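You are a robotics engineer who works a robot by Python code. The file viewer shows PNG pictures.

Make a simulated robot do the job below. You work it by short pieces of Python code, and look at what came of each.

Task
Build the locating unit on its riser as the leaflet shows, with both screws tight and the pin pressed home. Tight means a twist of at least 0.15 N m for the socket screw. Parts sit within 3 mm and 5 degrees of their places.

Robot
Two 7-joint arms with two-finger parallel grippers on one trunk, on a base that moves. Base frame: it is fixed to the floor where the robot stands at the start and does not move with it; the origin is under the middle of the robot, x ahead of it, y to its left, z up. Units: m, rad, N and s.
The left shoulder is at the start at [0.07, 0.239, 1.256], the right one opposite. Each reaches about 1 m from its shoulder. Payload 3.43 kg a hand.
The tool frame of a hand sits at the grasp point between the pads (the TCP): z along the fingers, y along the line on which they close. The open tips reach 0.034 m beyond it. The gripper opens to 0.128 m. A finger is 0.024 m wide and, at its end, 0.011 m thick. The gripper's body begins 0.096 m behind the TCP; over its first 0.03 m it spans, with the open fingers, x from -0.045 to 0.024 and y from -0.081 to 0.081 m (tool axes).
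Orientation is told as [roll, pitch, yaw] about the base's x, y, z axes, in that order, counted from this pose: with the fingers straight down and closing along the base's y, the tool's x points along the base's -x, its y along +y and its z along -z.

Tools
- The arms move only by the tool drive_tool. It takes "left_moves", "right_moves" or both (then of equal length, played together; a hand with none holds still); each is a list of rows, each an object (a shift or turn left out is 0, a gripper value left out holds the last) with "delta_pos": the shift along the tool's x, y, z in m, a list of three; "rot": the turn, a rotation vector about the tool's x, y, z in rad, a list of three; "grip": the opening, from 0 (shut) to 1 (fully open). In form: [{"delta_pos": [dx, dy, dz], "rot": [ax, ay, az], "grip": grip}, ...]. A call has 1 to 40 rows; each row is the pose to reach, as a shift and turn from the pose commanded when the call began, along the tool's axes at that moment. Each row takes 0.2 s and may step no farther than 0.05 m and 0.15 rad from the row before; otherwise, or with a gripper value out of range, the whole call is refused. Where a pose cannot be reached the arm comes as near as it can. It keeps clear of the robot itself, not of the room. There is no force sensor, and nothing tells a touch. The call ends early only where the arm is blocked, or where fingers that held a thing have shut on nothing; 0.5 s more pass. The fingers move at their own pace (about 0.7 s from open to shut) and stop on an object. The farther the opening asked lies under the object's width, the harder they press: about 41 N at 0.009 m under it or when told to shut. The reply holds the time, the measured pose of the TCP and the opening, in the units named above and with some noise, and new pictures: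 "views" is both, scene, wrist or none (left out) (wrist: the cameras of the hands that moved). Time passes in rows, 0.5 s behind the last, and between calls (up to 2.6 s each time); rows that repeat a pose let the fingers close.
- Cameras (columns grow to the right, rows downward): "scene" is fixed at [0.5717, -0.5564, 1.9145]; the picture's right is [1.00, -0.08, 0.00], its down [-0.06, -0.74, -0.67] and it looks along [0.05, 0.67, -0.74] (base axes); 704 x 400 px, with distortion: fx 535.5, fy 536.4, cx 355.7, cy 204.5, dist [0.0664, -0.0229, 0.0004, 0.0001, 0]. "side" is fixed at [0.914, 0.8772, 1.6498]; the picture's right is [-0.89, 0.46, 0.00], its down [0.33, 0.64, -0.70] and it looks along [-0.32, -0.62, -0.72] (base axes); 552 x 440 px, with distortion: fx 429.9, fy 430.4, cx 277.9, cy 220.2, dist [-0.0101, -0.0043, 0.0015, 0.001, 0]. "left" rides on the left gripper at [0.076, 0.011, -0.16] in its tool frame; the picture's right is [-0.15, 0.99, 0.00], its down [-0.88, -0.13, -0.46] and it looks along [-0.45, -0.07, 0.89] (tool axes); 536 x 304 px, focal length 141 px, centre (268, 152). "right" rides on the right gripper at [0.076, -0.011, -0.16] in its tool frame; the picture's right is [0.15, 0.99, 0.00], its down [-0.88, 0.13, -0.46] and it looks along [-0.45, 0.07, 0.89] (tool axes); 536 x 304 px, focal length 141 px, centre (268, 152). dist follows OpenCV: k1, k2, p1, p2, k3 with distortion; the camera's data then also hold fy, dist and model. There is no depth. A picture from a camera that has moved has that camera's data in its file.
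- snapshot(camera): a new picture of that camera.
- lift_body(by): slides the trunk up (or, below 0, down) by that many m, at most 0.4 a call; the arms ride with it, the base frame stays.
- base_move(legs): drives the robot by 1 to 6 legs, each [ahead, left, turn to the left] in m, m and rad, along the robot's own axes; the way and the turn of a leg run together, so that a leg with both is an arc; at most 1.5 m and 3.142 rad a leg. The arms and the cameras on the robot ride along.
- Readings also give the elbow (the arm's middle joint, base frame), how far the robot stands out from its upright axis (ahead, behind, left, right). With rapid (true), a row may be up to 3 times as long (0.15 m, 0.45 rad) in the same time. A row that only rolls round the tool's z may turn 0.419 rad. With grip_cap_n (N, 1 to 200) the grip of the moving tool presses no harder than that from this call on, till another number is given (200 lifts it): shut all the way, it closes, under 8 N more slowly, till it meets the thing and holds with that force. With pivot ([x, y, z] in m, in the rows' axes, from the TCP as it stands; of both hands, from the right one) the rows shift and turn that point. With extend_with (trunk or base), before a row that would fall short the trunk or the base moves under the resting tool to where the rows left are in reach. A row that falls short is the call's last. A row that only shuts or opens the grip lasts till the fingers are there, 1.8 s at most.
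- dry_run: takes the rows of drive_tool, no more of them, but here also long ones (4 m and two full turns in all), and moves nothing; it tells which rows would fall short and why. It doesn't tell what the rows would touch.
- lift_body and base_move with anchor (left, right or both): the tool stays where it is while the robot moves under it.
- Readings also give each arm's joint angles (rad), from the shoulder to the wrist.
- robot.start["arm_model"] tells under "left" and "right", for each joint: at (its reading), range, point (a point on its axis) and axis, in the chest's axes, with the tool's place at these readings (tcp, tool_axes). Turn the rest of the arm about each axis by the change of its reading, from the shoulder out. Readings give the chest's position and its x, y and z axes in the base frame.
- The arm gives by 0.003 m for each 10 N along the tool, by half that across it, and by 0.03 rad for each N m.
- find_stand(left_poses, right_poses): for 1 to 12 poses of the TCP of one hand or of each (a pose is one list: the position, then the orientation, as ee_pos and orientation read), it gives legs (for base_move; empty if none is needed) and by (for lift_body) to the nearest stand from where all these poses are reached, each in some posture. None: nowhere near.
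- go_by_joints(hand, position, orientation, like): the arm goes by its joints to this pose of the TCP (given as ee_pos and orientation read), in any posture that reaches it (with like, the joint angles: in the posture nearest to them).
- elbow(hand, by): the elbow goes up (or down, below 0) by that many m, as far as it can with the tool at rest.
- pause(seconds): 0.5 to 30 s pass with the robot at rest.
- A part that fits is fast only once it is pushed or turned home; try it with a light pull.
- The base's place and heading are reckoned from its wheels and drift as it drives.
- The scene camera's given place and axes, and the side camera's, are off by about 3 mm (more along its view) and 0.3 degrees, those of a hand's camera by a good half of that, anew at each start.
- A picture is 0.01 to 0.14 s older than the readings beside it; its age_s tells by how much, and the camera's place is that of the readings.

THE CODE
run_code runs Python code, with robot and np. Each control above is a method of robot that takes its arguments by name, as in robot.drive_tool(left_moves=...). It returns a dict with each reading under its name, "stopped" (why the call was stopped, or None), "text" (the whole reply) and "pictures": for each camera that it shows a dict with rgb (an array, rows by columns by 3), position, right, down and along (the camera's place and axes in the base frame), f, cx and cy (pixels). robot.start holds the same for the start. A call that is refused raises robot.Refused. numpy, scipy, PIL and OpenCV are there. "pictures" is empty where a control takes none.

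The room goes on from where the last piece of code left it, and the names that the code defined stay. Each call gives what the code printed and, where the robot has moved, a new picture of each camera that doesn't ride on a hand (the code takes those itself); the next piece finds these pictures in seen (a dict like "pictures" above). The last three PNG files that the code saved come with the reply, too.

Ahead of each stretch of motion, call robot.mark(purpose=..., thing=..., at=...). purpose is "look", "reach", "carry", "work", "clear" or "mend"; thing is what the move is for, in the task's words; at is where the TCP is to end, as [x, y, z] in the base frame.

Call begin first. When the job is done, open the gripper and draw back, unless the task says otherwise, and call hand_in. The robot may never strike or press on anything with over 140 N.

Request:
begin()

```text
The code runs in /workdir/runs/start0.
clock: 0.0
left_ee_pos: [0.3647, 0.4765, 1.1453]
left_orientation: [0.0, 0.002, -0.001]
left_grip_width: 0.1281
left_joint angles: [0.239, 1.868, -0.054, 2.257, 1.915, -1.534, 0.635]
left_elbow: [0.0717, 0.6521, 1.3822]
right_ee_pos: [0.3611, 0.0188, 1.1952]
right_orientation: [0.001, 0.0, 0.001]
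right_grip_width: 0.1279
right_joint angles: [2.552, 0.148, -2.012, 2.166, -0.74, 0.969, -1.627]
right_elbow: [0.3166, -0.2729, 1.604]
trunk travel left (down, up): [-0.736, 0.204]
robot x, y, heading: [-0.0007, -0.002, 0.001]
stands out: [0.421, 0.299, 0.737, 0.354]
chest position: [0.0028, 0.0024, 1.2554]
chest axes: [[1.0, 0.0, -0.0024], [0.0, 1.0, -0.002], [0.0024, 0.002, 1.0]]
at 0 s; pictures: scene, side
```

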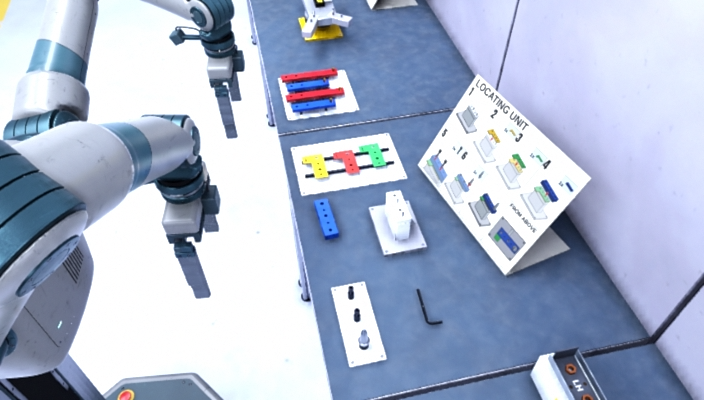

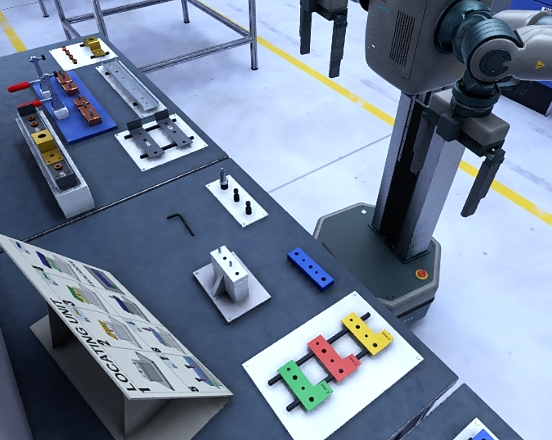

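```python
import cv2, json
from PIL import Image
print(robot.start.keys())
print(robot.start['text'])
print(json.dumps(robot.start['arm_model'],default=str))
P={}
for c in ['scene','side','left','right']:
    r=robot.snapshot(camera=c)
    p=r['pictures'][c]; P[c]=p
    print(c,{k:v for k,v in p.items() if k!='rgb'},p['rgb'].shape)
def crop(p,x0,y0,x1,y1,s,name):
    im=p['rgb'] if isinstance(p,dict) else p
    a=cv2.resize(np.ascontiguousarray(im[y0:y1,x0:x1]),None,fx=s,fy=s,interpolation=cv2.INTER_CUBIC)
    Image.fromarray(a).save(name)
crop(P['scene'],410,65,600,285,5,'a.png')
crop(P['left'],0,0,536,304,2,'b.png')
crop(P['right'],0,0,536,304,2,'c.png')
```

```text
dict_keys(['stopped', 'text', 'clock', 'left_ee_pos', 'left_orientation', 'left_grip_width', 'left_joint angles', 'left_elbow', 'right_ee_pos', 'right_orientation', 'right_grip_width', 'right_joint angles', 'right_elbow', 'trunk travel left (down, up)', 'robot x, y, heading', 'stands out', 'chest position', 'chest axes', 'pictures', 'arm_model'])
clock: 0.0
left_ee_pos: [0.3647, 0.4765, 1.1453]
left_orientation: [0.0, 0.002, -0.001]
left_grip_width: 0.1281
left_joint angles: [0.239, 1.868, -0.054, 2.257, 1.915, -1.534, 0.635]
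left_elbow: [0.0717, 0.6521, 1.3822]
right_ee_pos: [0.3611, 0.0188, 1.1952]
right_orientation: [0.001, 0.0, 0.001]
right_grip_width: 0.1279
right_joint angles: [2.552, 0.148, -2.012, 2.166, -0.74, 0.969, -1.627]
right_elbow: [0.3166, -0.2729, 1.604]
trunk travel left (down, up): [-0.736, 0.204]
robot x, y, heading: [-0.0007, -0.002, 0.001]
stands out: [0.421, 0.299, 0.737, 0.354]
chest position: [0.0028, 0.0024, 1.2554]
chest axes: [[1.0, 0.0, -0.0024], [0.0, 1.0, -0.002], [0.0024, 0.002, 1.0]]
{"left": {"at": [0.23981, 1.86785, -0.05445, 2.25619, 1.91463, -1.53467, 0.6353], "range": [[-1.15192, 2.96706], [-0.40143, 2.56563], [-2.56563, 2.56563], [0.03491, 2.51327], [-2.86234, 2.86234], [-2.00713, 2.00713], [-3.00197, 3.00197]], "point": [[0.067, 0.1608, 0.0008], [0.067, 0.237, 0.001], [0.058, 0.3598, 0.0378], [0.069, 0.6469, 0.1297], [0.1741, 0.6075, 0.1371], [0.3583, 0.4718, 0.1292], [0.3585, 0.472, 0.0742]], "axis": [[0.0, -1.0, -0.002], [0.9708, -0.0005, 0.2398], [0.0702, -0.9556, -0.2861], [0.1761, 0.2942, -0.9394], [-0.8046, 0.5928, 0.0348], [-0.5933, -0.805, -0.0046], [-0.0037, -0.0029, 1.0]], "slides": [false, false, false, false, false, false, false], "tcp": [0.3592, 0.4725, -0.1068], "tool_axes": [[-1.0, -0.0001, -0.0037], [-0.0001, 1.0, 0.0029], [0.0037, 0.0029, -1.0]]}, "right": {"at": [2.55237, 0.14783, -2.01254, 2.16543, -0.74002, 0.96796, -1.62717], "range": [[-1.15192, 2.96706], [-0.40143, 2.56563], [-2.56563, 2.56563], [0.03491, 2.51327], [-2.86234, 2.86234], [-2.00713, 2.00713], [-3.00197, 3.00197]], "point": [[0.067, -0.1658, 0.0002], [0.067, -0.2419, 0.0], [0.1374, -0.261, 0.1059], [0.3156, -0.2765, 0.3487], [0.3436, -0.1754, 0.308], [0.3548, 0.0133, 0.1788], [0.355, 0.0135, 0.1238]], "axis": [[0.0, -1.0, -0.002], [0.8327, 0.0011, -0.5537], [0.5476, -0.1488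, 0.8234], [-0.718, 0.4218, 0.5538], [0.0491, 0.8242, -0.5641], [-0.9984, 0.0567, -0.004], [0.0042, 0.0033, -1.0]], "slides": [false, false, false, false, false, false, false], "tcp": [0.3558, 0.0141, -0.0572], "tool_axes": [[-1.0, 0.0003, -0.0042], [0.0003, 1.0, 0.0033], [0.0042, 0.0033, -1.0]]}}
scene {'position': array([ 0.5717, -0.5564,  1.9145]), 'right': array([ 0.997, -0.078,  0.   ]), 'down': array([-0.0579, -0.7393, -0.6709]), 'along': array([ 0.0523,  0.6688, -0.7416]), 'f': 535.5, 'cx': 355.7, 'cy': 204.5, 'fy': 536.4, 'dist': array([ 0.0664, -0.0229,  0.0004,  0.0001,  0.    ]), 'model': 'radial', 'age_s': 0.033} (400, 704, 3)
side {'position': array([0.914 , 0.8772, 1.6498]), 'right': array([-0.8894,  0.4571,  0.    ]), 'down': array([ 0.3273,  0.6368, -0.6982]), 'along': array([-0.3191, -0.621 , -0.7159]), 'f': 429.9, 'cx': 277.9, 'cy': 220.2, 'fy': 430.4, 'dist': array([-0.0101, -0.0043,  0.0015,  0.001 ,  0.    ]), 'model': 'radial', 'age_s': 0.017} (440, 552, 3)
left {'position': array([0.2886, 0.4876, 1.3046]), 'right': array([1.466e-01, 9.892e-01, 8.000e-04]), 'down': array([ 0.8818, -0.131 ,  0.453 ]), 'along': array([ 0.4483, -0.0658, -0.8915]), 'f': 140.7, 'cx': 268.0, 'cy': 152.0, 'age_s': 0.032} (304, 536, 3)
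right {'position': array([0.2848, 0.007 , 1.3552]), 'right': array([-1.457e-01,  9.894e-01, -9.000e-04]), 'down': array([0.8811, 0.1301, 0.4547]), 'along': array([ 0.4499,  0.0654, -0.8906]), 'f': 140.7, 'cx': 268.0, 'cy': 152.0, 'age_s': 0.016} (304, 536, 3)
at 0 s; pictures: a.png, b.png, c.png
```

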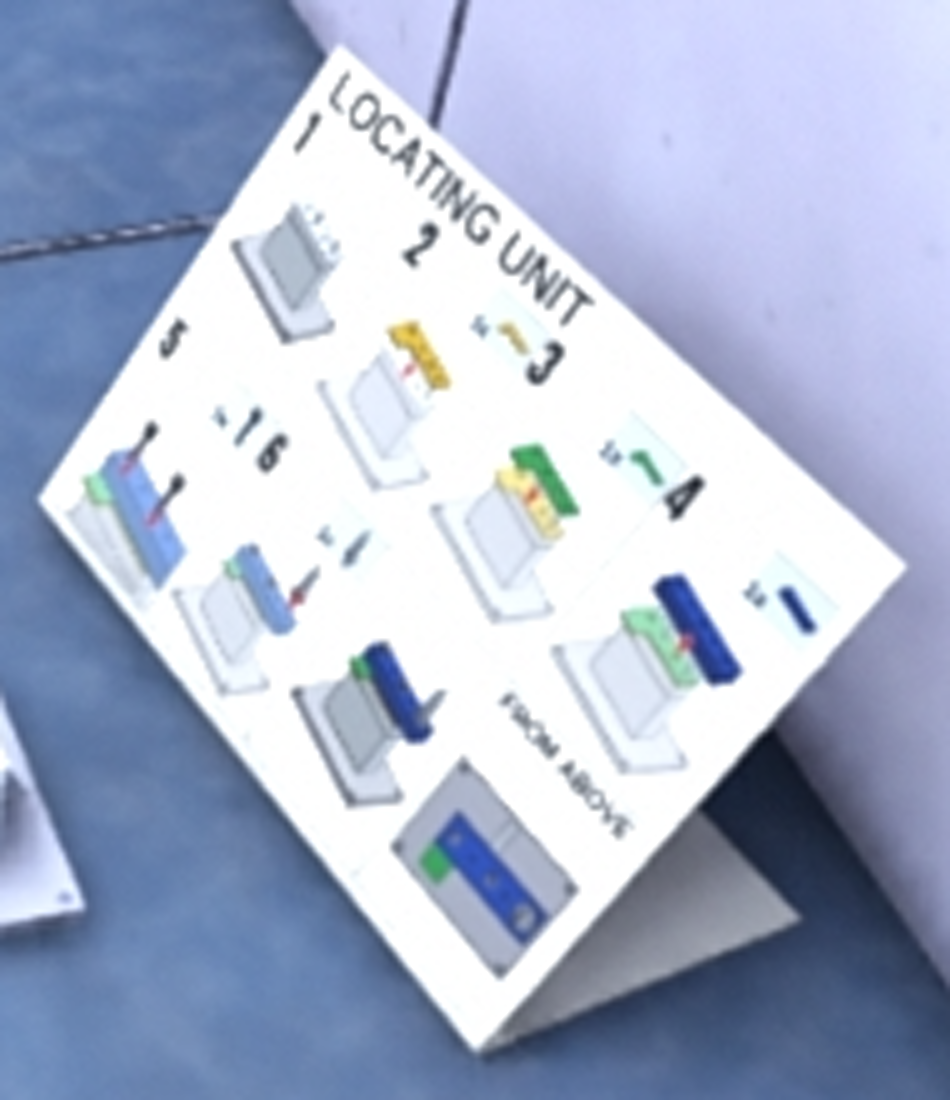

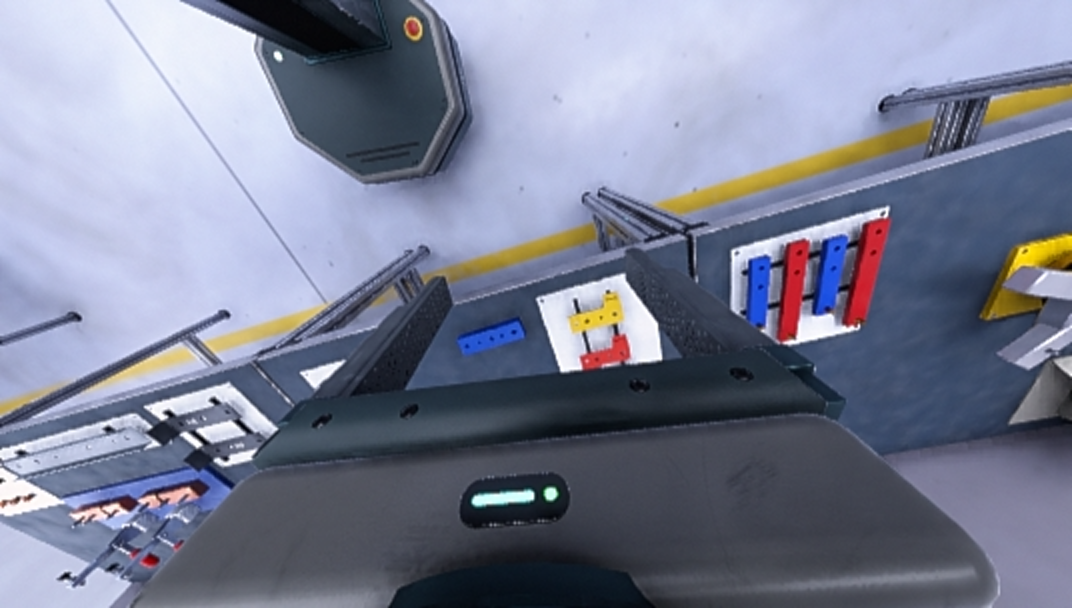

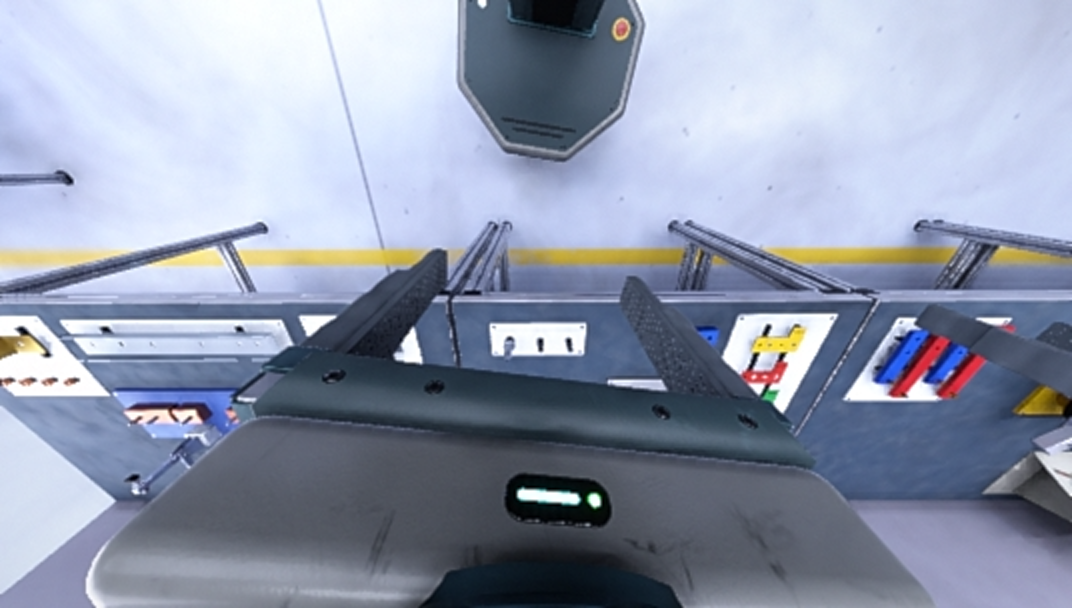

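```python
def avg(c,n=12):
    ps=[robot.snapshot(camera=c)['pictures'][c] for i in range(n)]
    p=dict(ps[-1]); p['f32']=np.mean([q['rgb'].astype(np.float32) for q in ps],0); p['rgb']=np.clip(p['f32']+.5,0,255).astype(np.uint8)
    for k in ['position','right','down','along']:
        p[k]=np.mean([q[k] for q in ps],0)
    return p
S=avg('scene',16); D=avg('side',16)
print(robot.snapshot(camera='scene')['text'])
def Kd(p):
    K=np.array([[p['f'],0,p['cx']],[0,p.get('fy',p['f']),p['cy']],[0,0,1.]]); d=np.array(p.get('dist',np.zeros(5)),float)
    return K,d
def Rc(p):
    R=np.array([p['right'],p['down'],p['along']],float)
    u,s,vt=np.linalg.svd(R); return u@vt
def ray(p,uv):
    K,d=Kd(p); x=cv2.undistortPoints(np.array([[uv]],float),K,d)[0,0]
    v=Rc(p).T@np.array([x[0],x[1],1]); return np.array(p['position'],float),v/np.linalg.norm(v)
def proj(p,X):
    K,d=Kd(p); X=np.atleast_2d(np.array(X,float)); Xc=(X-p['position'])@Rc(p).T
    return cv2.projectPoints(Xc,np.zeros(3),np.zeros(3),K,d)[0][:,0]
def onz(p,uv,z):
    o,v=ray(p,uv); return o+v*(z-o[2])/v[2]
def tri(obs):
    A=np.zeros((3,3));b=np.zeros(3)
    for p,uv in obs:
        o,v=ray(p,uv); M=np.eye(3)-np.outer(v,v); A+=M;b+=M@o
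    X=np.linalg.solve(A,b); return X,[np.round(proj(p,X)[0]-uv,2) for p,uv in obs]
src=np.array([[340,43],[907,566],[481,1052],[38,497]],np.float32); src=(src+.5)/5-.5+np.array([410,65],np.float32)
H=cv2.getPerspectiveTransform(src.astype(np.float32),np.array([[0,0],[1400,0],[1400,1000],[0,1000]],np.float32))
Image.fromarray(cv2.warpPerspective(S['rgb'],H,(1400,1000),flags=cv2.INTER_LANCZOS4)).save('a.png')
crop(S,280,120,460,380,5,'b.png')
crop(D,150,150,440,440,4,'c.png')
```

```text
taken
at 0 s; pictures: a.png, b.png, c.png
```

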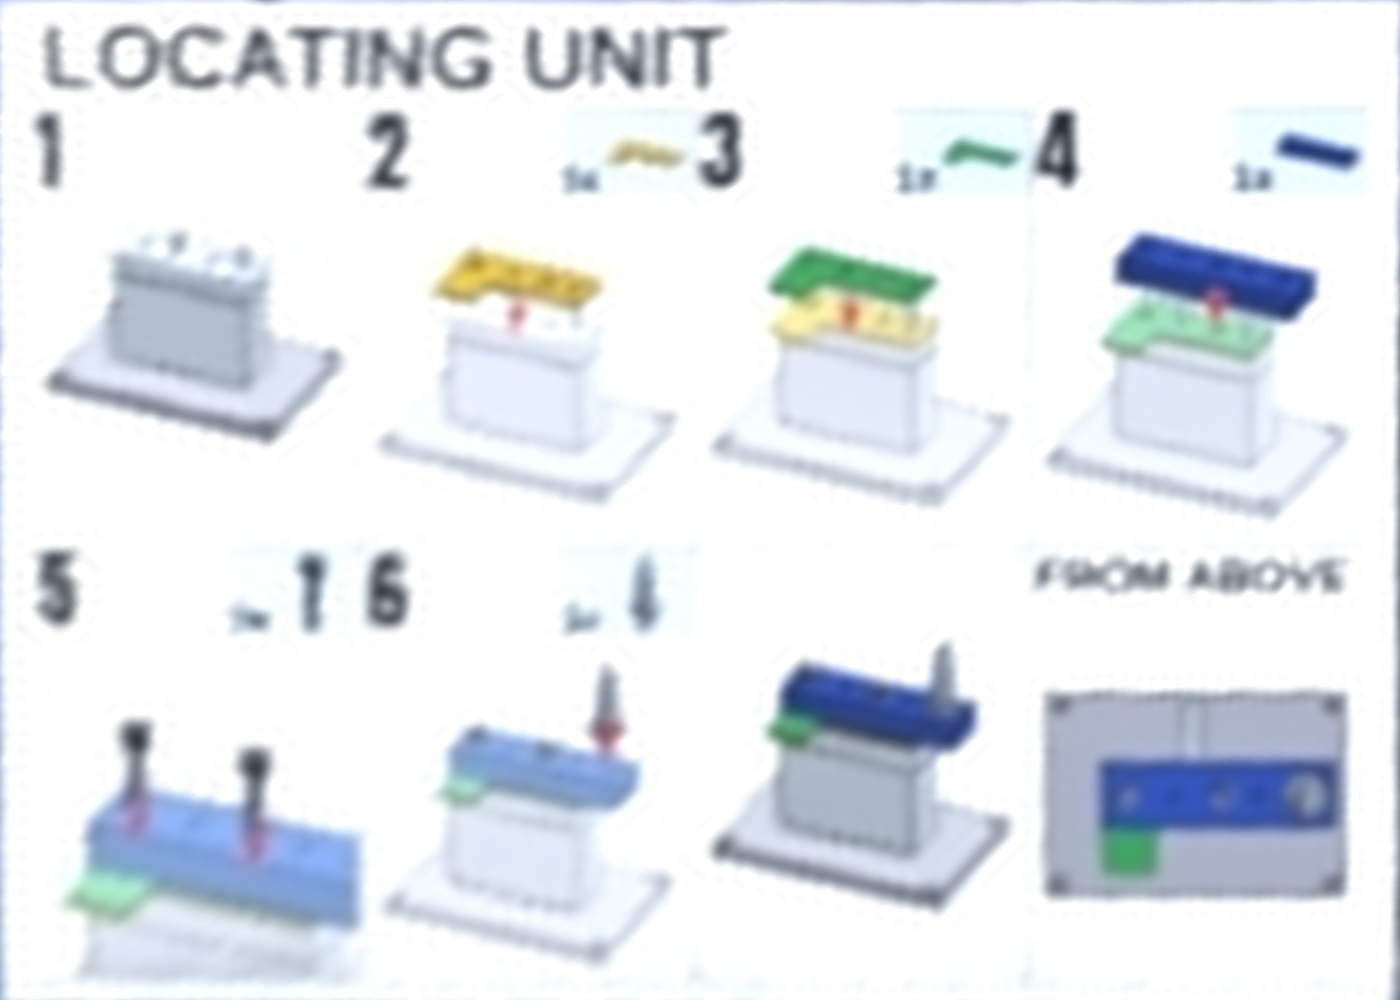

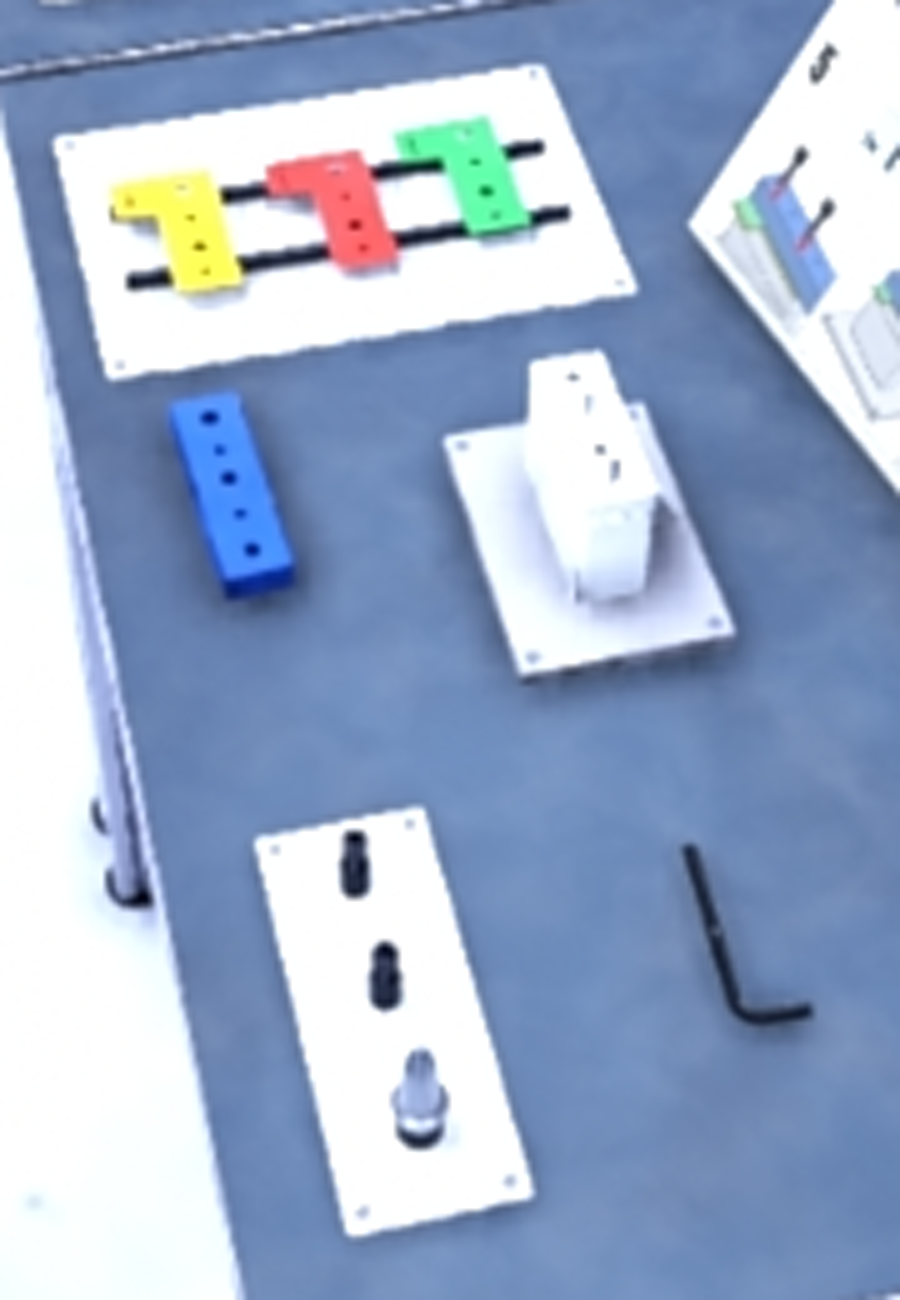

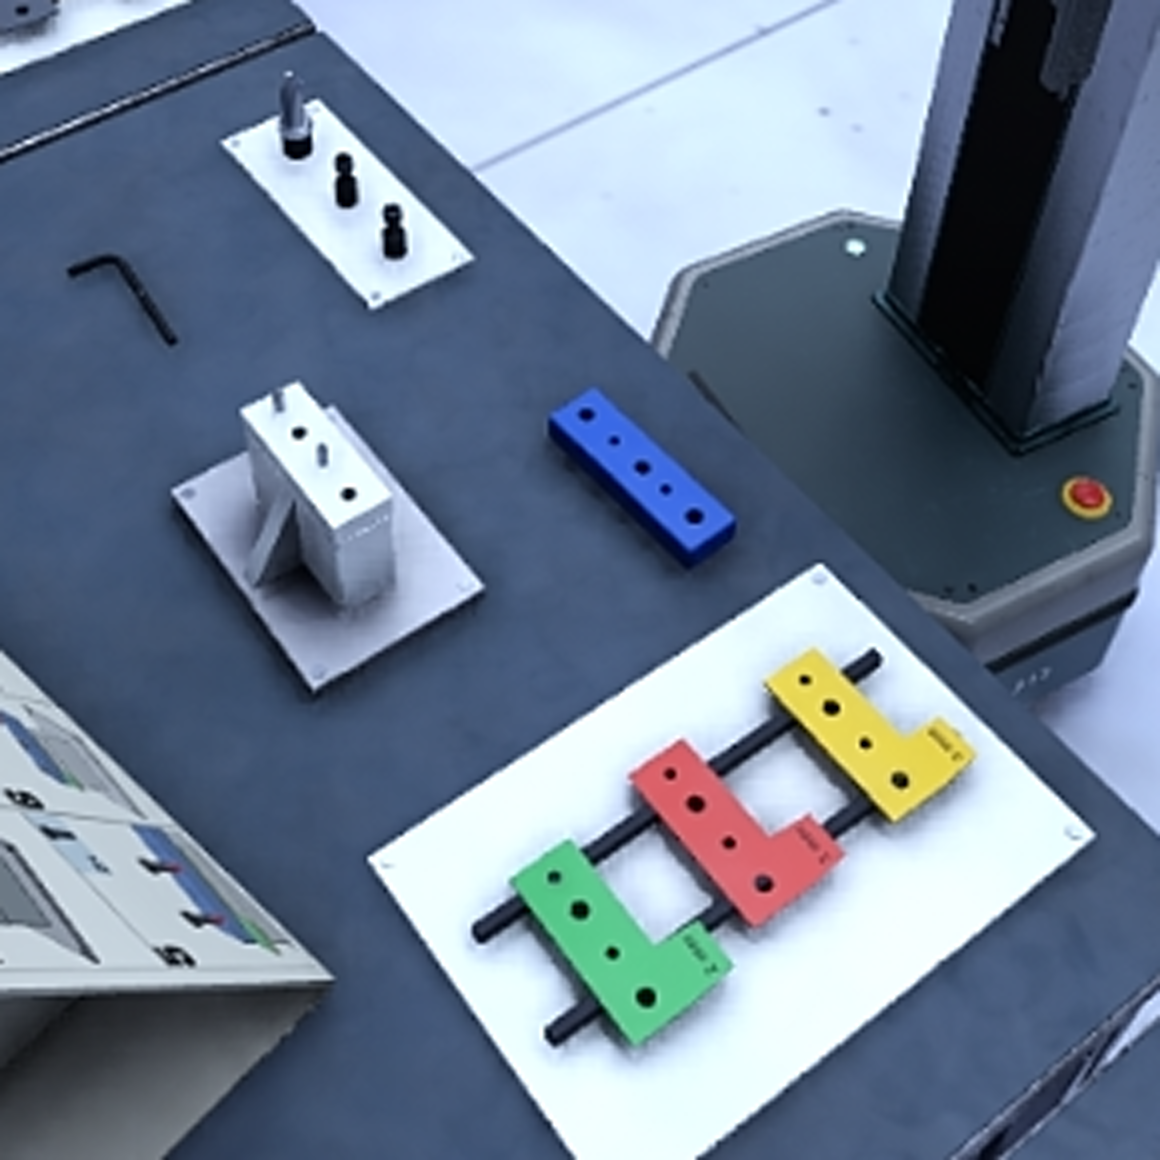

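```python
def zoom(p,x0,y0,x1,y1,s,name=None,pts=None,grid=10,gamma=1.0):
    im=p['rgb'] if isinstance(p,dict) else p
    a=cv2.resize(np.ascontiguousarray(im[y0:y1,x0:x1]),None,fx=s,fy=s,interpolation=cv2.INTER_CUBIC)
    if gamma!=1: a=(255*(a/255.)**gamma).astype(np.uint8)
    a=np.ascontiguousarray(a)
    if grid:
        for x in range((x0//grid+1)*grid,x1,grid):
            X=int((x-x0+.5)*s); cv2.line(a,(X,0),(X,8),(255,0,0),1); cv2.putText(a,str(x),(X-12,20),0,0.4,(255,0,0),1)
        for y in range((y0//grid+1)*grid,y1,grid):
            Y=int((y-y0+.5)*s); cv2.line(a,(0,Y),(8,Y),(255,0,0),1); cv2.putText(a,str(y),(10,Y+4),0,0.4,(255,0,0),1)
    if pts is not None:
        for u,v in pts:
            cv2.drawMarker(a,(int((u-x0+.5)*s),int((v-y0+.5)*s)),(255,0,255),cv2.MARKER_CROSS,9,1)
    if name: Image.fromarray(a).save(name)
    return a
zoom(D,160,160,280,245,10,'a.png',gamma=0.6)
zoom(D,185,235,345,330,8,'b.png',gamma=0.9)
zoom(S,305,180,435,260,10,'c.png',gamma=1.8)
```

```text
at 0 s; pictures: a.png, b.png, c.png
```

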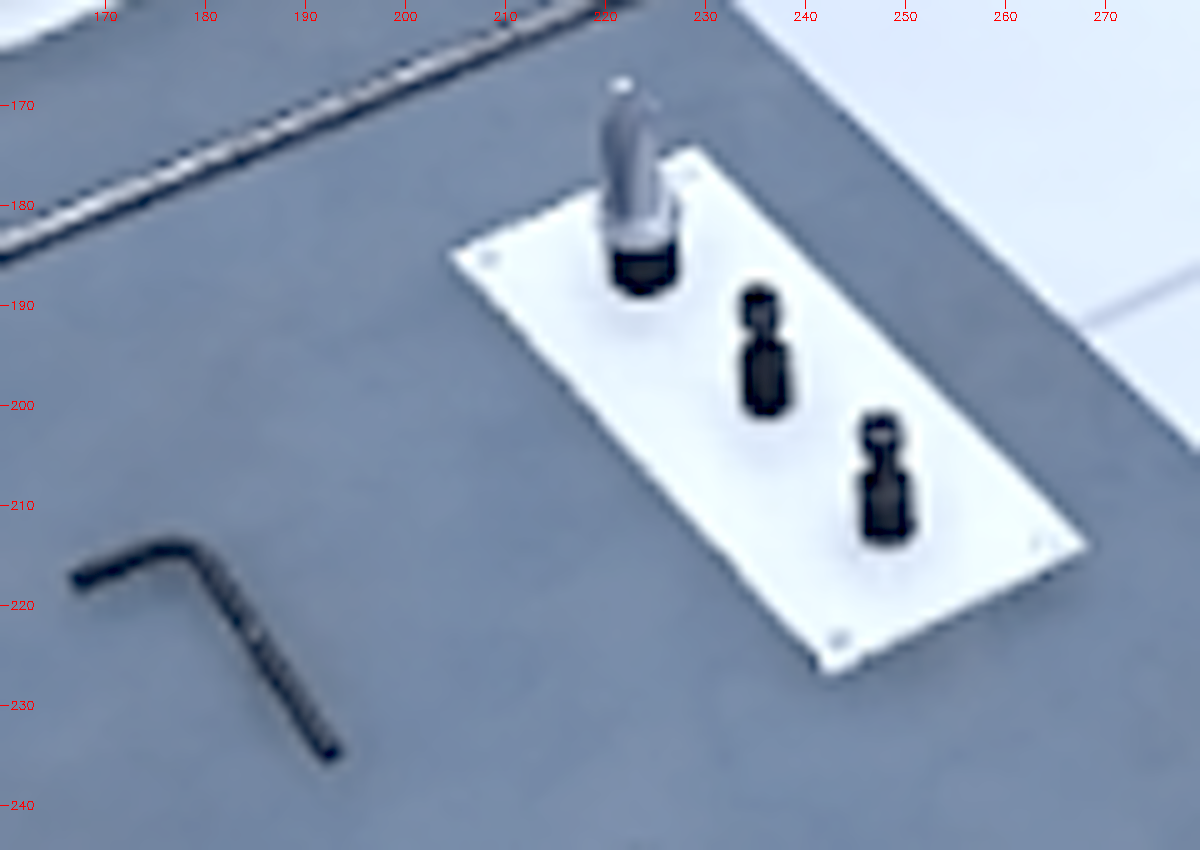

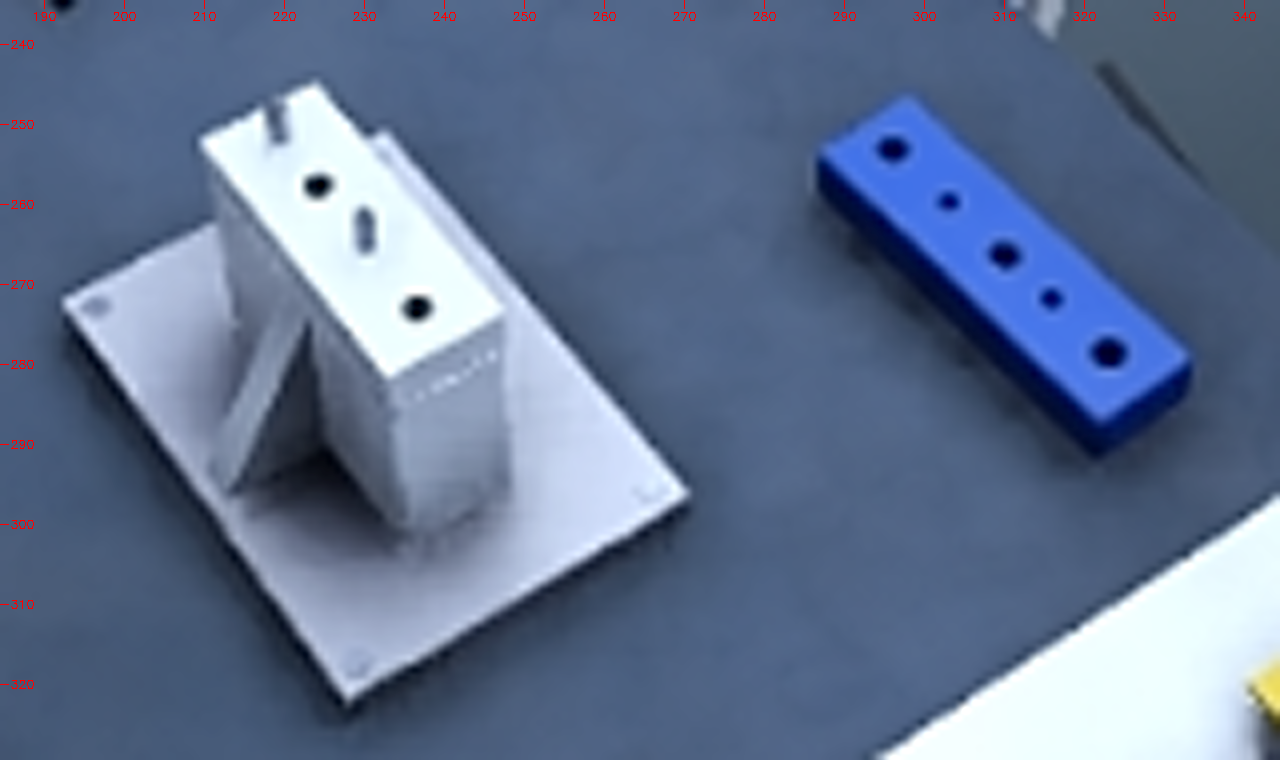

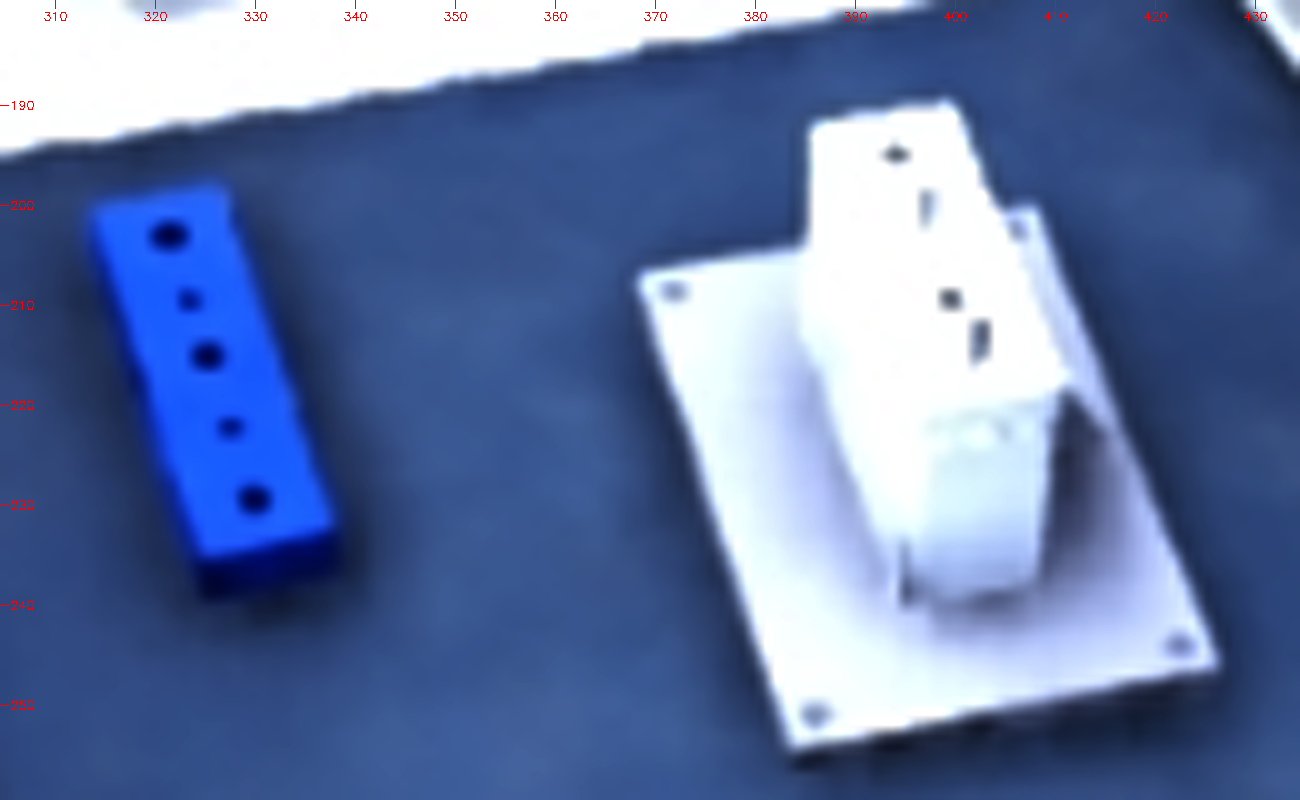

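```python
def blob(p,uv,r=3.0,ch=None):
    im=p['f32'] if 'f32' in p else p['rgb'].astype(np.float32)
    g=im.max(2) if ch is None else im[...,ch]
    u,v=uv
    for it in range(6):
        x0,y0=int(round(u)),int(round(v)); R=int(r+3)
        yy,xx=np.mgrid[y0-R:y0+R+1,x0-R:x0+R+1]; sub=g[y0-R:y0+R+1,x0-R:x0+R+1]
        d=np.hypot(xx-u,yy-v); bg=np.median(sub[(d>r-0.3)&(d<r+1)])
        w=np.clip(bg-sub-0.08*(bg-sub[d<r].min()),0,None)*np.clip(r+.5-d,0,1)
        u,v=(w*xx).sum()/w.sum(),(w*yy).sum()/w.sum()
    return np.array([u,v])
def z2(x,y,x0,y0,s): return (x0+x/s-.5,y0+y/s-.5)
pairs={
'b1':(z2(170,235,305,180,10),z2(1109,353,185,235,8)),
'b2':(z2(190,300,305,180,10),z2(1051,298,185,235,8)),
'b3':(z2(207,356,305,180,10),z2(1004,254,185,235,8)),
'b4':(z2(230,427,305,180,10),z2(949,201,185,235,8)),
'b5':(z2(254,499,305,180,10),z2(892,149,185,235,8)),
'r1':(z2(896,153,305,180,10),z2(417,308,185,235,8)),
'r2':(z2(951,299,305,180,10),z2(318,185,185,235,8)),
'y2':(z2(191,217,280,120,5),z2(865,743,150,150,4)),
'y3':(z2(199,246,280,120,5),z2(831,707,150,150,4)),
'y4':(z2(205,271,280,120,5),z2(804,680,150,150,4)),
'e2':(z2(346,196,280,120,5),z2(729,842,150,150,4)),
'e3':(z2(354,224,280,120,5),z2(696,803,150,150,4)),
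'e4':(z2(362,248,280,120,5),z2(670,774,150,150,4)),
'g2':(z2(475,162,280,120,5),z2(612,952,150,150,4)),
'g3':(z2(486,191,280,120,5),z2(580,909,150,150,4)),
'g4':(z2(495,215,280,120,5),z2(554,877,150,150,4)),
}
UV={}
for k,(a,b) in pairs.items():
    a=blob(S,a,2.8);b=blob(D,b,3.2);UV[k]=(a,b)
    X,e=tri([(S,a),(D,b)]);print(k,a.round(2),b.round(2),X.round(4),e)
oth={
'rb_corner(-x,+y)':(z2(638,273,305,180,10),z2(690,493,185,235,8)),
'rb_corner(+x,+y)':(z2(1036,205,305,180,10),z2(347,702,185,235,8)),
'rb_corner(+x,-y)':(z2(1220,664,305,180,10),z2(61,302,185,235,8)),
'rb_corner(-x,-y)':(z2(790,750,305,180,10),z2(384,130,185,235,8)),
'dowel1top':(z2(926,190,305,180,10),z2(364,211,185,235,8)),
'dowel2top':(z2(981,322,305,180,10),z2(274,103,185,235,8)),
'key long end':(z2(689,848,280,120,5),z2(333,757,160,160,10)),
'key short end':(z2(809,1010,280,120,5),z2(74,581,160,160,10)),
'screwA top':(z2(354,838,280,120,5),z2(880,424,160,160,10)),
'screwB top':(z2(385,951,280,120,5),z2(759,295,160,160,10)),
'pin top':(z2(420,1052,280,120,5),z2(622,84,160,160,10)),
'tray c1':(z2(254,839,280,120,5),z2(1089,546,160,160,10)),
'tray c2':(z2(423,807,280,120,5),z2(828,677,160,160,10)),
'tray c3':(z2(535,1195,280,120,5),z2(446,255,160,160,10)),
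'tray c4':(z2(348,1237,280,120,5),z2(694,145,160,160,10)),
}
for k,(a,b) in oth.items():
    X,e=tri([(S,a),(D,b)]);print(k,X.round(4),e)
zoom(S,325,275,450,370,10,'a.png',gamma=0.8)
zoom(S,295,135,405,190,11,'b.png',gamma=1.3)
zoom(D,260,300,405,420,8,'c.png')
```

```text
b1 [321.47 203.07] [323.15 278.64] [0.556  0.4046 0.8623] [array([0.1 , 0.03]), array([ 0.11, -0.04])]
b2 [323.51 209.54] [315.97 271.88] [0.5606 0.381  0.8625] [array([0.14, 0.05]), array([ 0.16, -0.05])]
b3 [325.28 215.12] [310.16 266.41] [0.5645 0.3612 0.8626] [array([0.15, 0.05]), array([ 0.17, -0.05])]
b4 [327.61 222.29] [303.1  259.76] [0.5694 0.3365 0.8625] [array([0.11, 0.03]), array([ 0.12, -0.04])]
b5 [329.95 229.48] [296.14 253.2 ] [0.5743 0.3119 0.8628] [array([0.13, 0.04]), array([ 0.14, -0.04])]
r1 [394.14 194.94] [236.69 273.06] [0.7403 0.353  0.9333] [array([0.26, 0.04]), array([ 0.31, -0.07])]
r2 [399.54 209.45] [224.3  257.79] [0.7475 0.3035 0.9335] [array([0.36, 0.05]), array([ 0.41, -0.08])]
y2 [317.65 163.07] [365.85 335.4 ] [0.5507 0.5638 0.8577] [array([0.16, 0.06]), array([ 0.23, -0.08])]
y3 [319.48 168.78] [357.36 326.48] [0.555  0.5393 0.8586] [array([0.11, 0.04]), array([ 0.15, -0.05])]
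y4 [320.7  173.95] [350.8  319.52] [0.5576 0.519  0.8579] [array([0.08, 0.03]), array([ 0.11, -0.04])]
e2 [348.67 158.83] [331.78 360.29] [0.6405 0.577  0.8555] [array([0.19, 0.06]), array([ 0.28, -0.08])]
e3 [350.56 164.51] [323.48 350.52] [0.6443 0.5522 0.8562] [array([0.23, 0.07]), array([ 0.32, -0.1 ])]
e4 [352.41 173.62] [317.08 343.02] [0.6457 0.5272 0.8451] [array([-0.49, -0.14]), array([-0.67,  0.2 ])]
g2 [374.59 151.86] [302.65 387.78] [0.7183 0.599  0.857 ] [array([0.29, 0.07]), array([ 0.45, -0.12])]
g3 [376.78 157.77] [294.52 377.07] [0.7219 0.5738 0.8567] [array([0.24, 0.06]), array([ 0.37, -0.1 ])]
g4 [379.47 166.37] [288.13 368.82] [0.725  0.5492 0.8465] [array([-0.59, -0.13]), array([-0.86,  0.23])]
rb_corner(-x,+y) [0.6798 0.3882 0.8549] [array([0.23, 0.05]), array([ 0.27, -0.07])]
rb_corner(+x,+y) [0.7889 0.405  0.8542] [array([0.24, 0.03]), array([ 0.3 , -0.07])]
rb_corner(+x,-y) [0.8121 0.2467 0.8552] [array([0.31, 0.03]), array([ 0.33, -0.05])]
rb_corner(-x,-y) [0.7029 0.2289 0.8544] [array([0.5 , 0.09]), array([ 0.51, -0.11])]
dowel1top [0.7436 0.3276 0.9473] [array([0.23, 0.04]), array([ 0.27, -0.06])]
dowel2top [0.7509 0.283  0.9481] [array([0.23, 0.03]), array([ 0.25, -0.05])]
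key long end [0.7708 0.129  0.8463] [array([0.18, 0.02]), array([ 0.17, -0.03])]
key short end [0.8107 0.0399 0.8477] [array([0.26, 0.02]), array([ 0.22, -0.02])]
screwA top [0.6129 0.1202 0.8862] [array([0.24, 0.05]), array([ 0.21, -0.05])]
screwB top [0.6218 0.0605 0.8871] [array([0.03, 0.01]), array([ 0.02, -0.  ])]
pin top [ 0.6314 -0.0052  0.9155] [array([0.19, 0.04]), array([ 0.14, -0.03])]
tray c1 [0.5675 0.1492 0.8468] [array([0.26, 0.07]), array([ 0.23, -0.06])]
tray c2 [0.6483 0.1611 0.8466] [array([0.2 , 0.04]), array([ 0.18, -0.04])]
tray c3 [ 0.6783 -0.0382  0.8476] [array([0.25, 0.04]), array([ 0.19, -0.03])]
tray c4 [ 0.5975 -0.0507  0.8478] [array([0.08, 0.02]), array([ 0.05, -0.01])]
at 0 s; pictures: a.png, b.png, c.png
```

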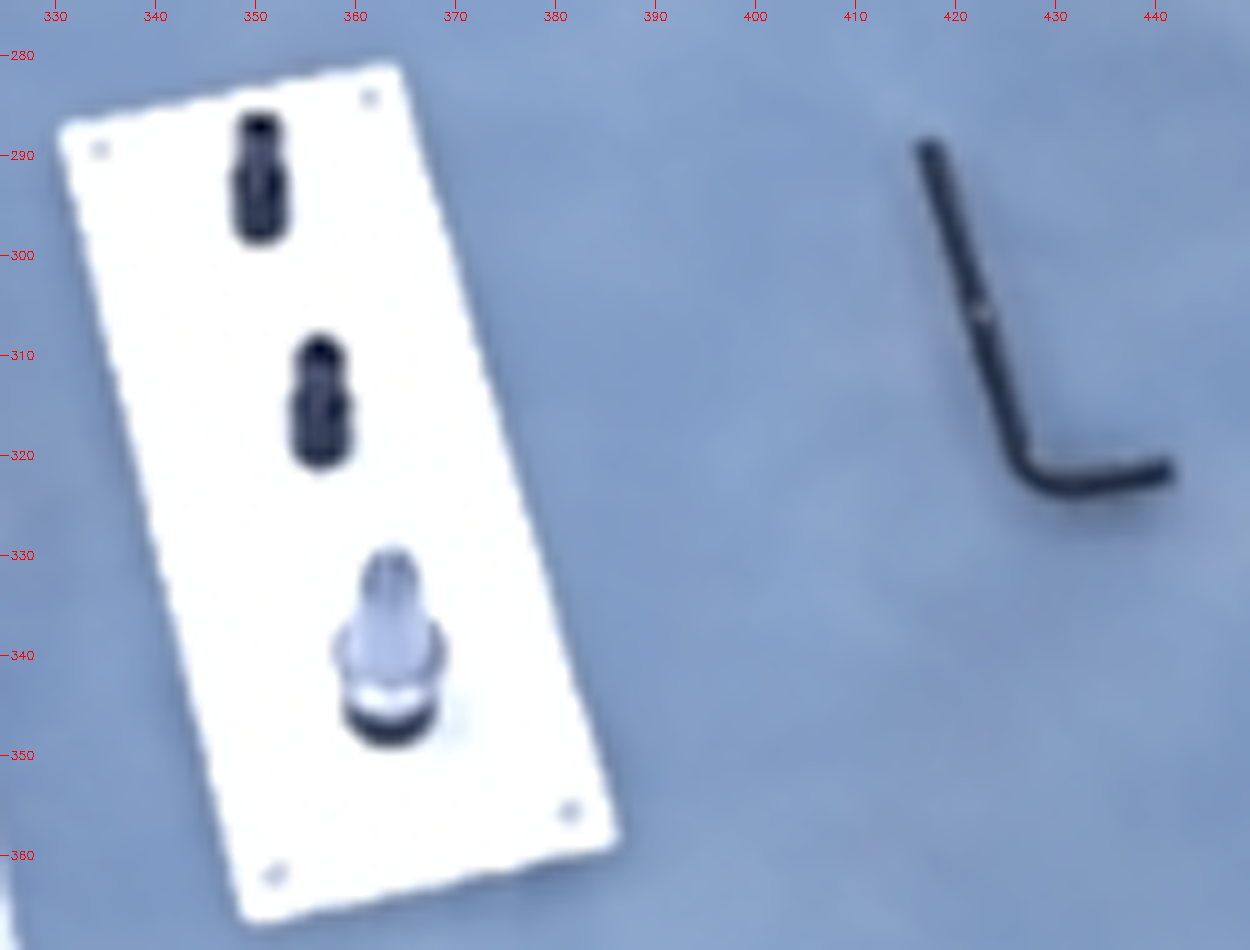

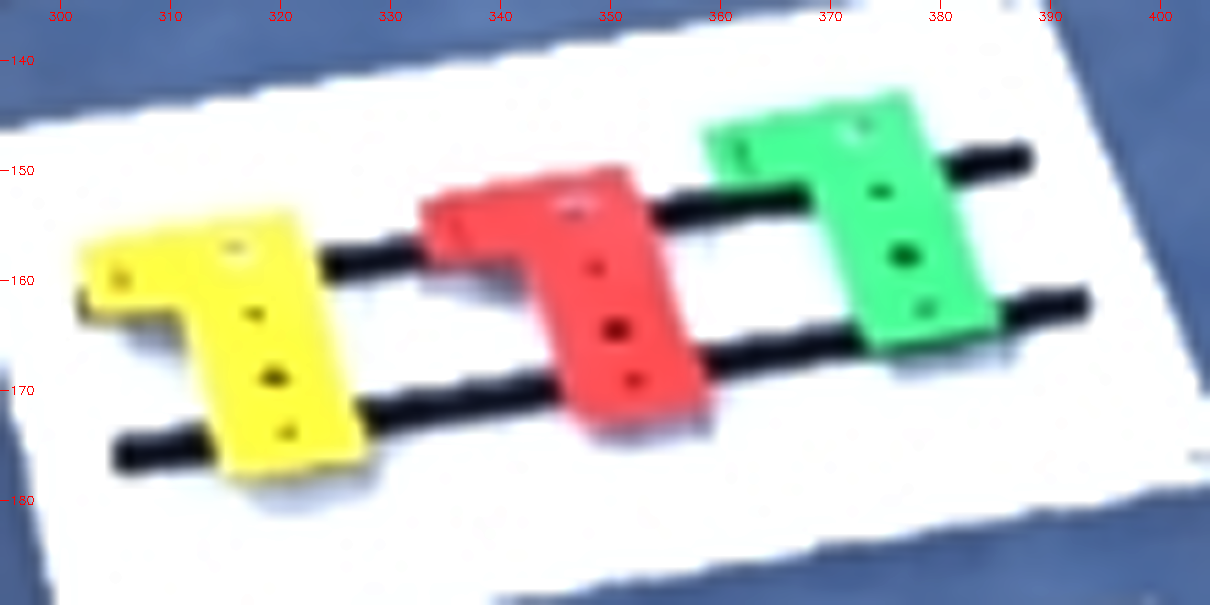

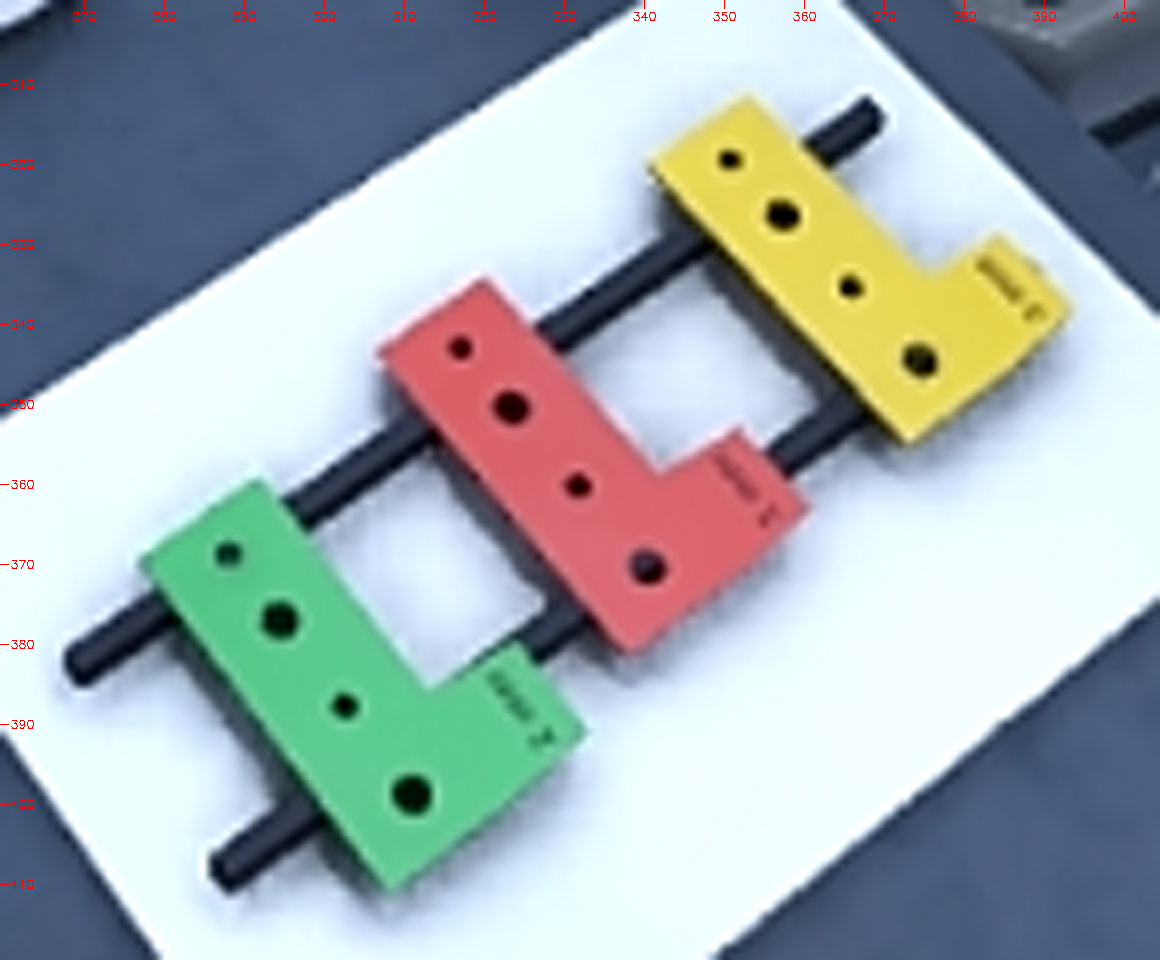

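```python
def show(name,pts,z,x0,y0,s,p=D):
    X=np.array([onz(p,z2(*q,x0,y0,s),z) for q in pts]); print(name);print(X.round(4)); print(' lens',np.linalg.norm(X-np.roll(X,-1,0),axis=1).round(4)); return X
show('riser top',[(199,141),(317,82),(503,313),(391,378)],0.9335,185,235,8)
show('block top',[(818,152),(910,93),(1193,360),(1101,423)],0.8625,185,235,8)
Y=show('yellow',[(646,168),(748,95),(928,279),(998,231),(1076,308),(906,444)],0.858,260,300,8)
G=show('green',[(138,562),(257,478),(428,693),(513,640),(590,731),(390,892)],0.857,260,300,8)
show('rails',[(72,658),(875,105),(1035,255),(218,863)],0.855,260,300,8)
for k,q,z in [('y1',(920,360),.858),('g1',(411,794),.857),('e1',(648,567),.856)]:
    b=blob(D,z2(*q,260,300,8),3.5);UV[k]=(None,b)
UV['g4']=(blob(S,z2(925,309,295,135,11),1.8,ch=1),UV['g4'][1]);UV['e4']=(blob(S,z2(634,380,295,135,11),1.8,ch=0),UV['e4'][1])
for k in ['y1','y2','y3','y4']: print(k,onz(D,UV[k][1],.858).round(4))
for k in ['g1','g2','g3','g4']: print(k,onz(D,UV[k][1],.857).round(4))
print(tri([(S,UV['g4'][0]),(D,UV['g4'][1])]),tri([(S,UV['e4'][0]),(D,UV['e4'][1])]))
for i in range(3):
    r=robot.snapshot(camera='left'); print(r.keys(), r['pictures']['left']['position'],r['pictures']['left']['along'])
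L0=avg('left',16);R0=avg('right',16)
from scipy.spatial.transform import Rotation as Rot
R_dn=np.diag([-1.,1,-1])
def Rtool(rpy): return Rot.from_euler('xyz',rpy).as_matrix()@R_dn
def tips(pos,rpy,w):
    R=Rtool(rpy); return np.array([np.array(pos)+R@np.array([x,s*(w/2+t),0.034]) for s in(-1,1) for x in(-.012,.012) for t in (0,.011)])
st=robot.start
TL=tips(st['left_ee_pos'],st['left_orientation'],.128);TR=tips(st['right_ee_pos'],st['right_orientation'],.128)
a=zoom(D,400,130,510,230,9,'a.png',pts=proj(D,TL),gamma=.6)
a=np.hstack([zoom(S,200,70,260,150,9,pts=proj(S,TL)),zoom(S,165,230,225,310,9,pts=proj(S,TR)),zoom(D,290,10,350,90,9,pts=proj(D,TR),gamma=.7)]);Image.fromarray(a).save('b.png')
zoom(L0,150,110,390,210,6,'c.png',gamma=.7)
```

```text
riser top
[[0.7713 0.2738 0.9335]
 [0.7347 0.2688 0.9335]
 [0.7218 0.3645 0.9335]
 [0.7558 0.3703 0.9335]]
 lens [0.0369 0.0966 0.0345 0.0977]
block top
[[0.5949 0.3022 0.8625]
 [0.5593 0.2945 0.8625]
 [0.5366 0.4176 0.8625]
 [0.5708 0.4241 0.8625]]
 lens [0.0364 0.1252 0.0349 0.1243]
yellow
[[0.5789 0.5109 0.858 ]
 [0.5426 0.5047 0.858 ]
 [0.5324 0.571  0.858 ]
 [0.5081 0.568  0.858 ]
 [0.5039 0.5949 0.858 ]
 [0.5642 0.6053 0.858 ]]
 lens [0.0368 0.0671 0.0245 0.0272 0.0612 0.0956]
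green
[[0.7461 0.5455 0.857 ]
 [0.7104 0.5397 0.857 ]
 [0.7003 0.6049 0.857 ]
 [0.676  0.6031 0.857 ]
 [0.6714 0.6298 0.857 ]
 [0.731  0.6403 0.857 ]]
 lens [0.0362 0.066  0.0244 0.0271 0.0605 0.096 ]
rails
[[0.7704 0.5586 0.855 ]
 [0.5128 0.5213 0.855 ]
 [0.5024 0.5768 0.855 ]
 [0.762  0.6163 0.855 ]]
 lens [0.2603 0.0565 0.2627 0.0583]
y1 [0.5478 0.5888 0.858 ]
y2 [0.5513 0.5639 0.858 ]
y3 [0.5551 0.539  0.858 ]
y4 [0.5579 0.519  0.858 ]
g1 [0.7156 0.6238 0.857 ]
g2 [0.7191 0.5988 0.857 ]
g3 [0.7227 0.5738 0.857 ]
g4 [0.7258 0.5538 0.857 ]
(array([0.72511984, 0.55371885, 0.85653912]), [array([0.18, 0.04]), array([ 0.26, -0.07])]) (array([0.64753704, 0.53246209, 0.85654005]), [array([0.18, 0.05]), array([ 0.25, -0.07])])
dict_keys(['stopped', 'text', 'taken', 'pictures']) [0.2886 0.4876 1.3046] [ 0.4483 -0.0658 -0.8915]
dict_keys(['stopped', 'text', 'taken', 'pictures']) [0.2886 0.4876 1.3046] [ 0.4483 -0.0658 -0.8915]
dict_keys(['stopped', 'text', 'taken', 'pictures']) [0.2886 0.4876 1.3046] [ 0.4483 -0.0658 -0.8915]
at 0 s; pictures: a.png, b.png, c.png
```

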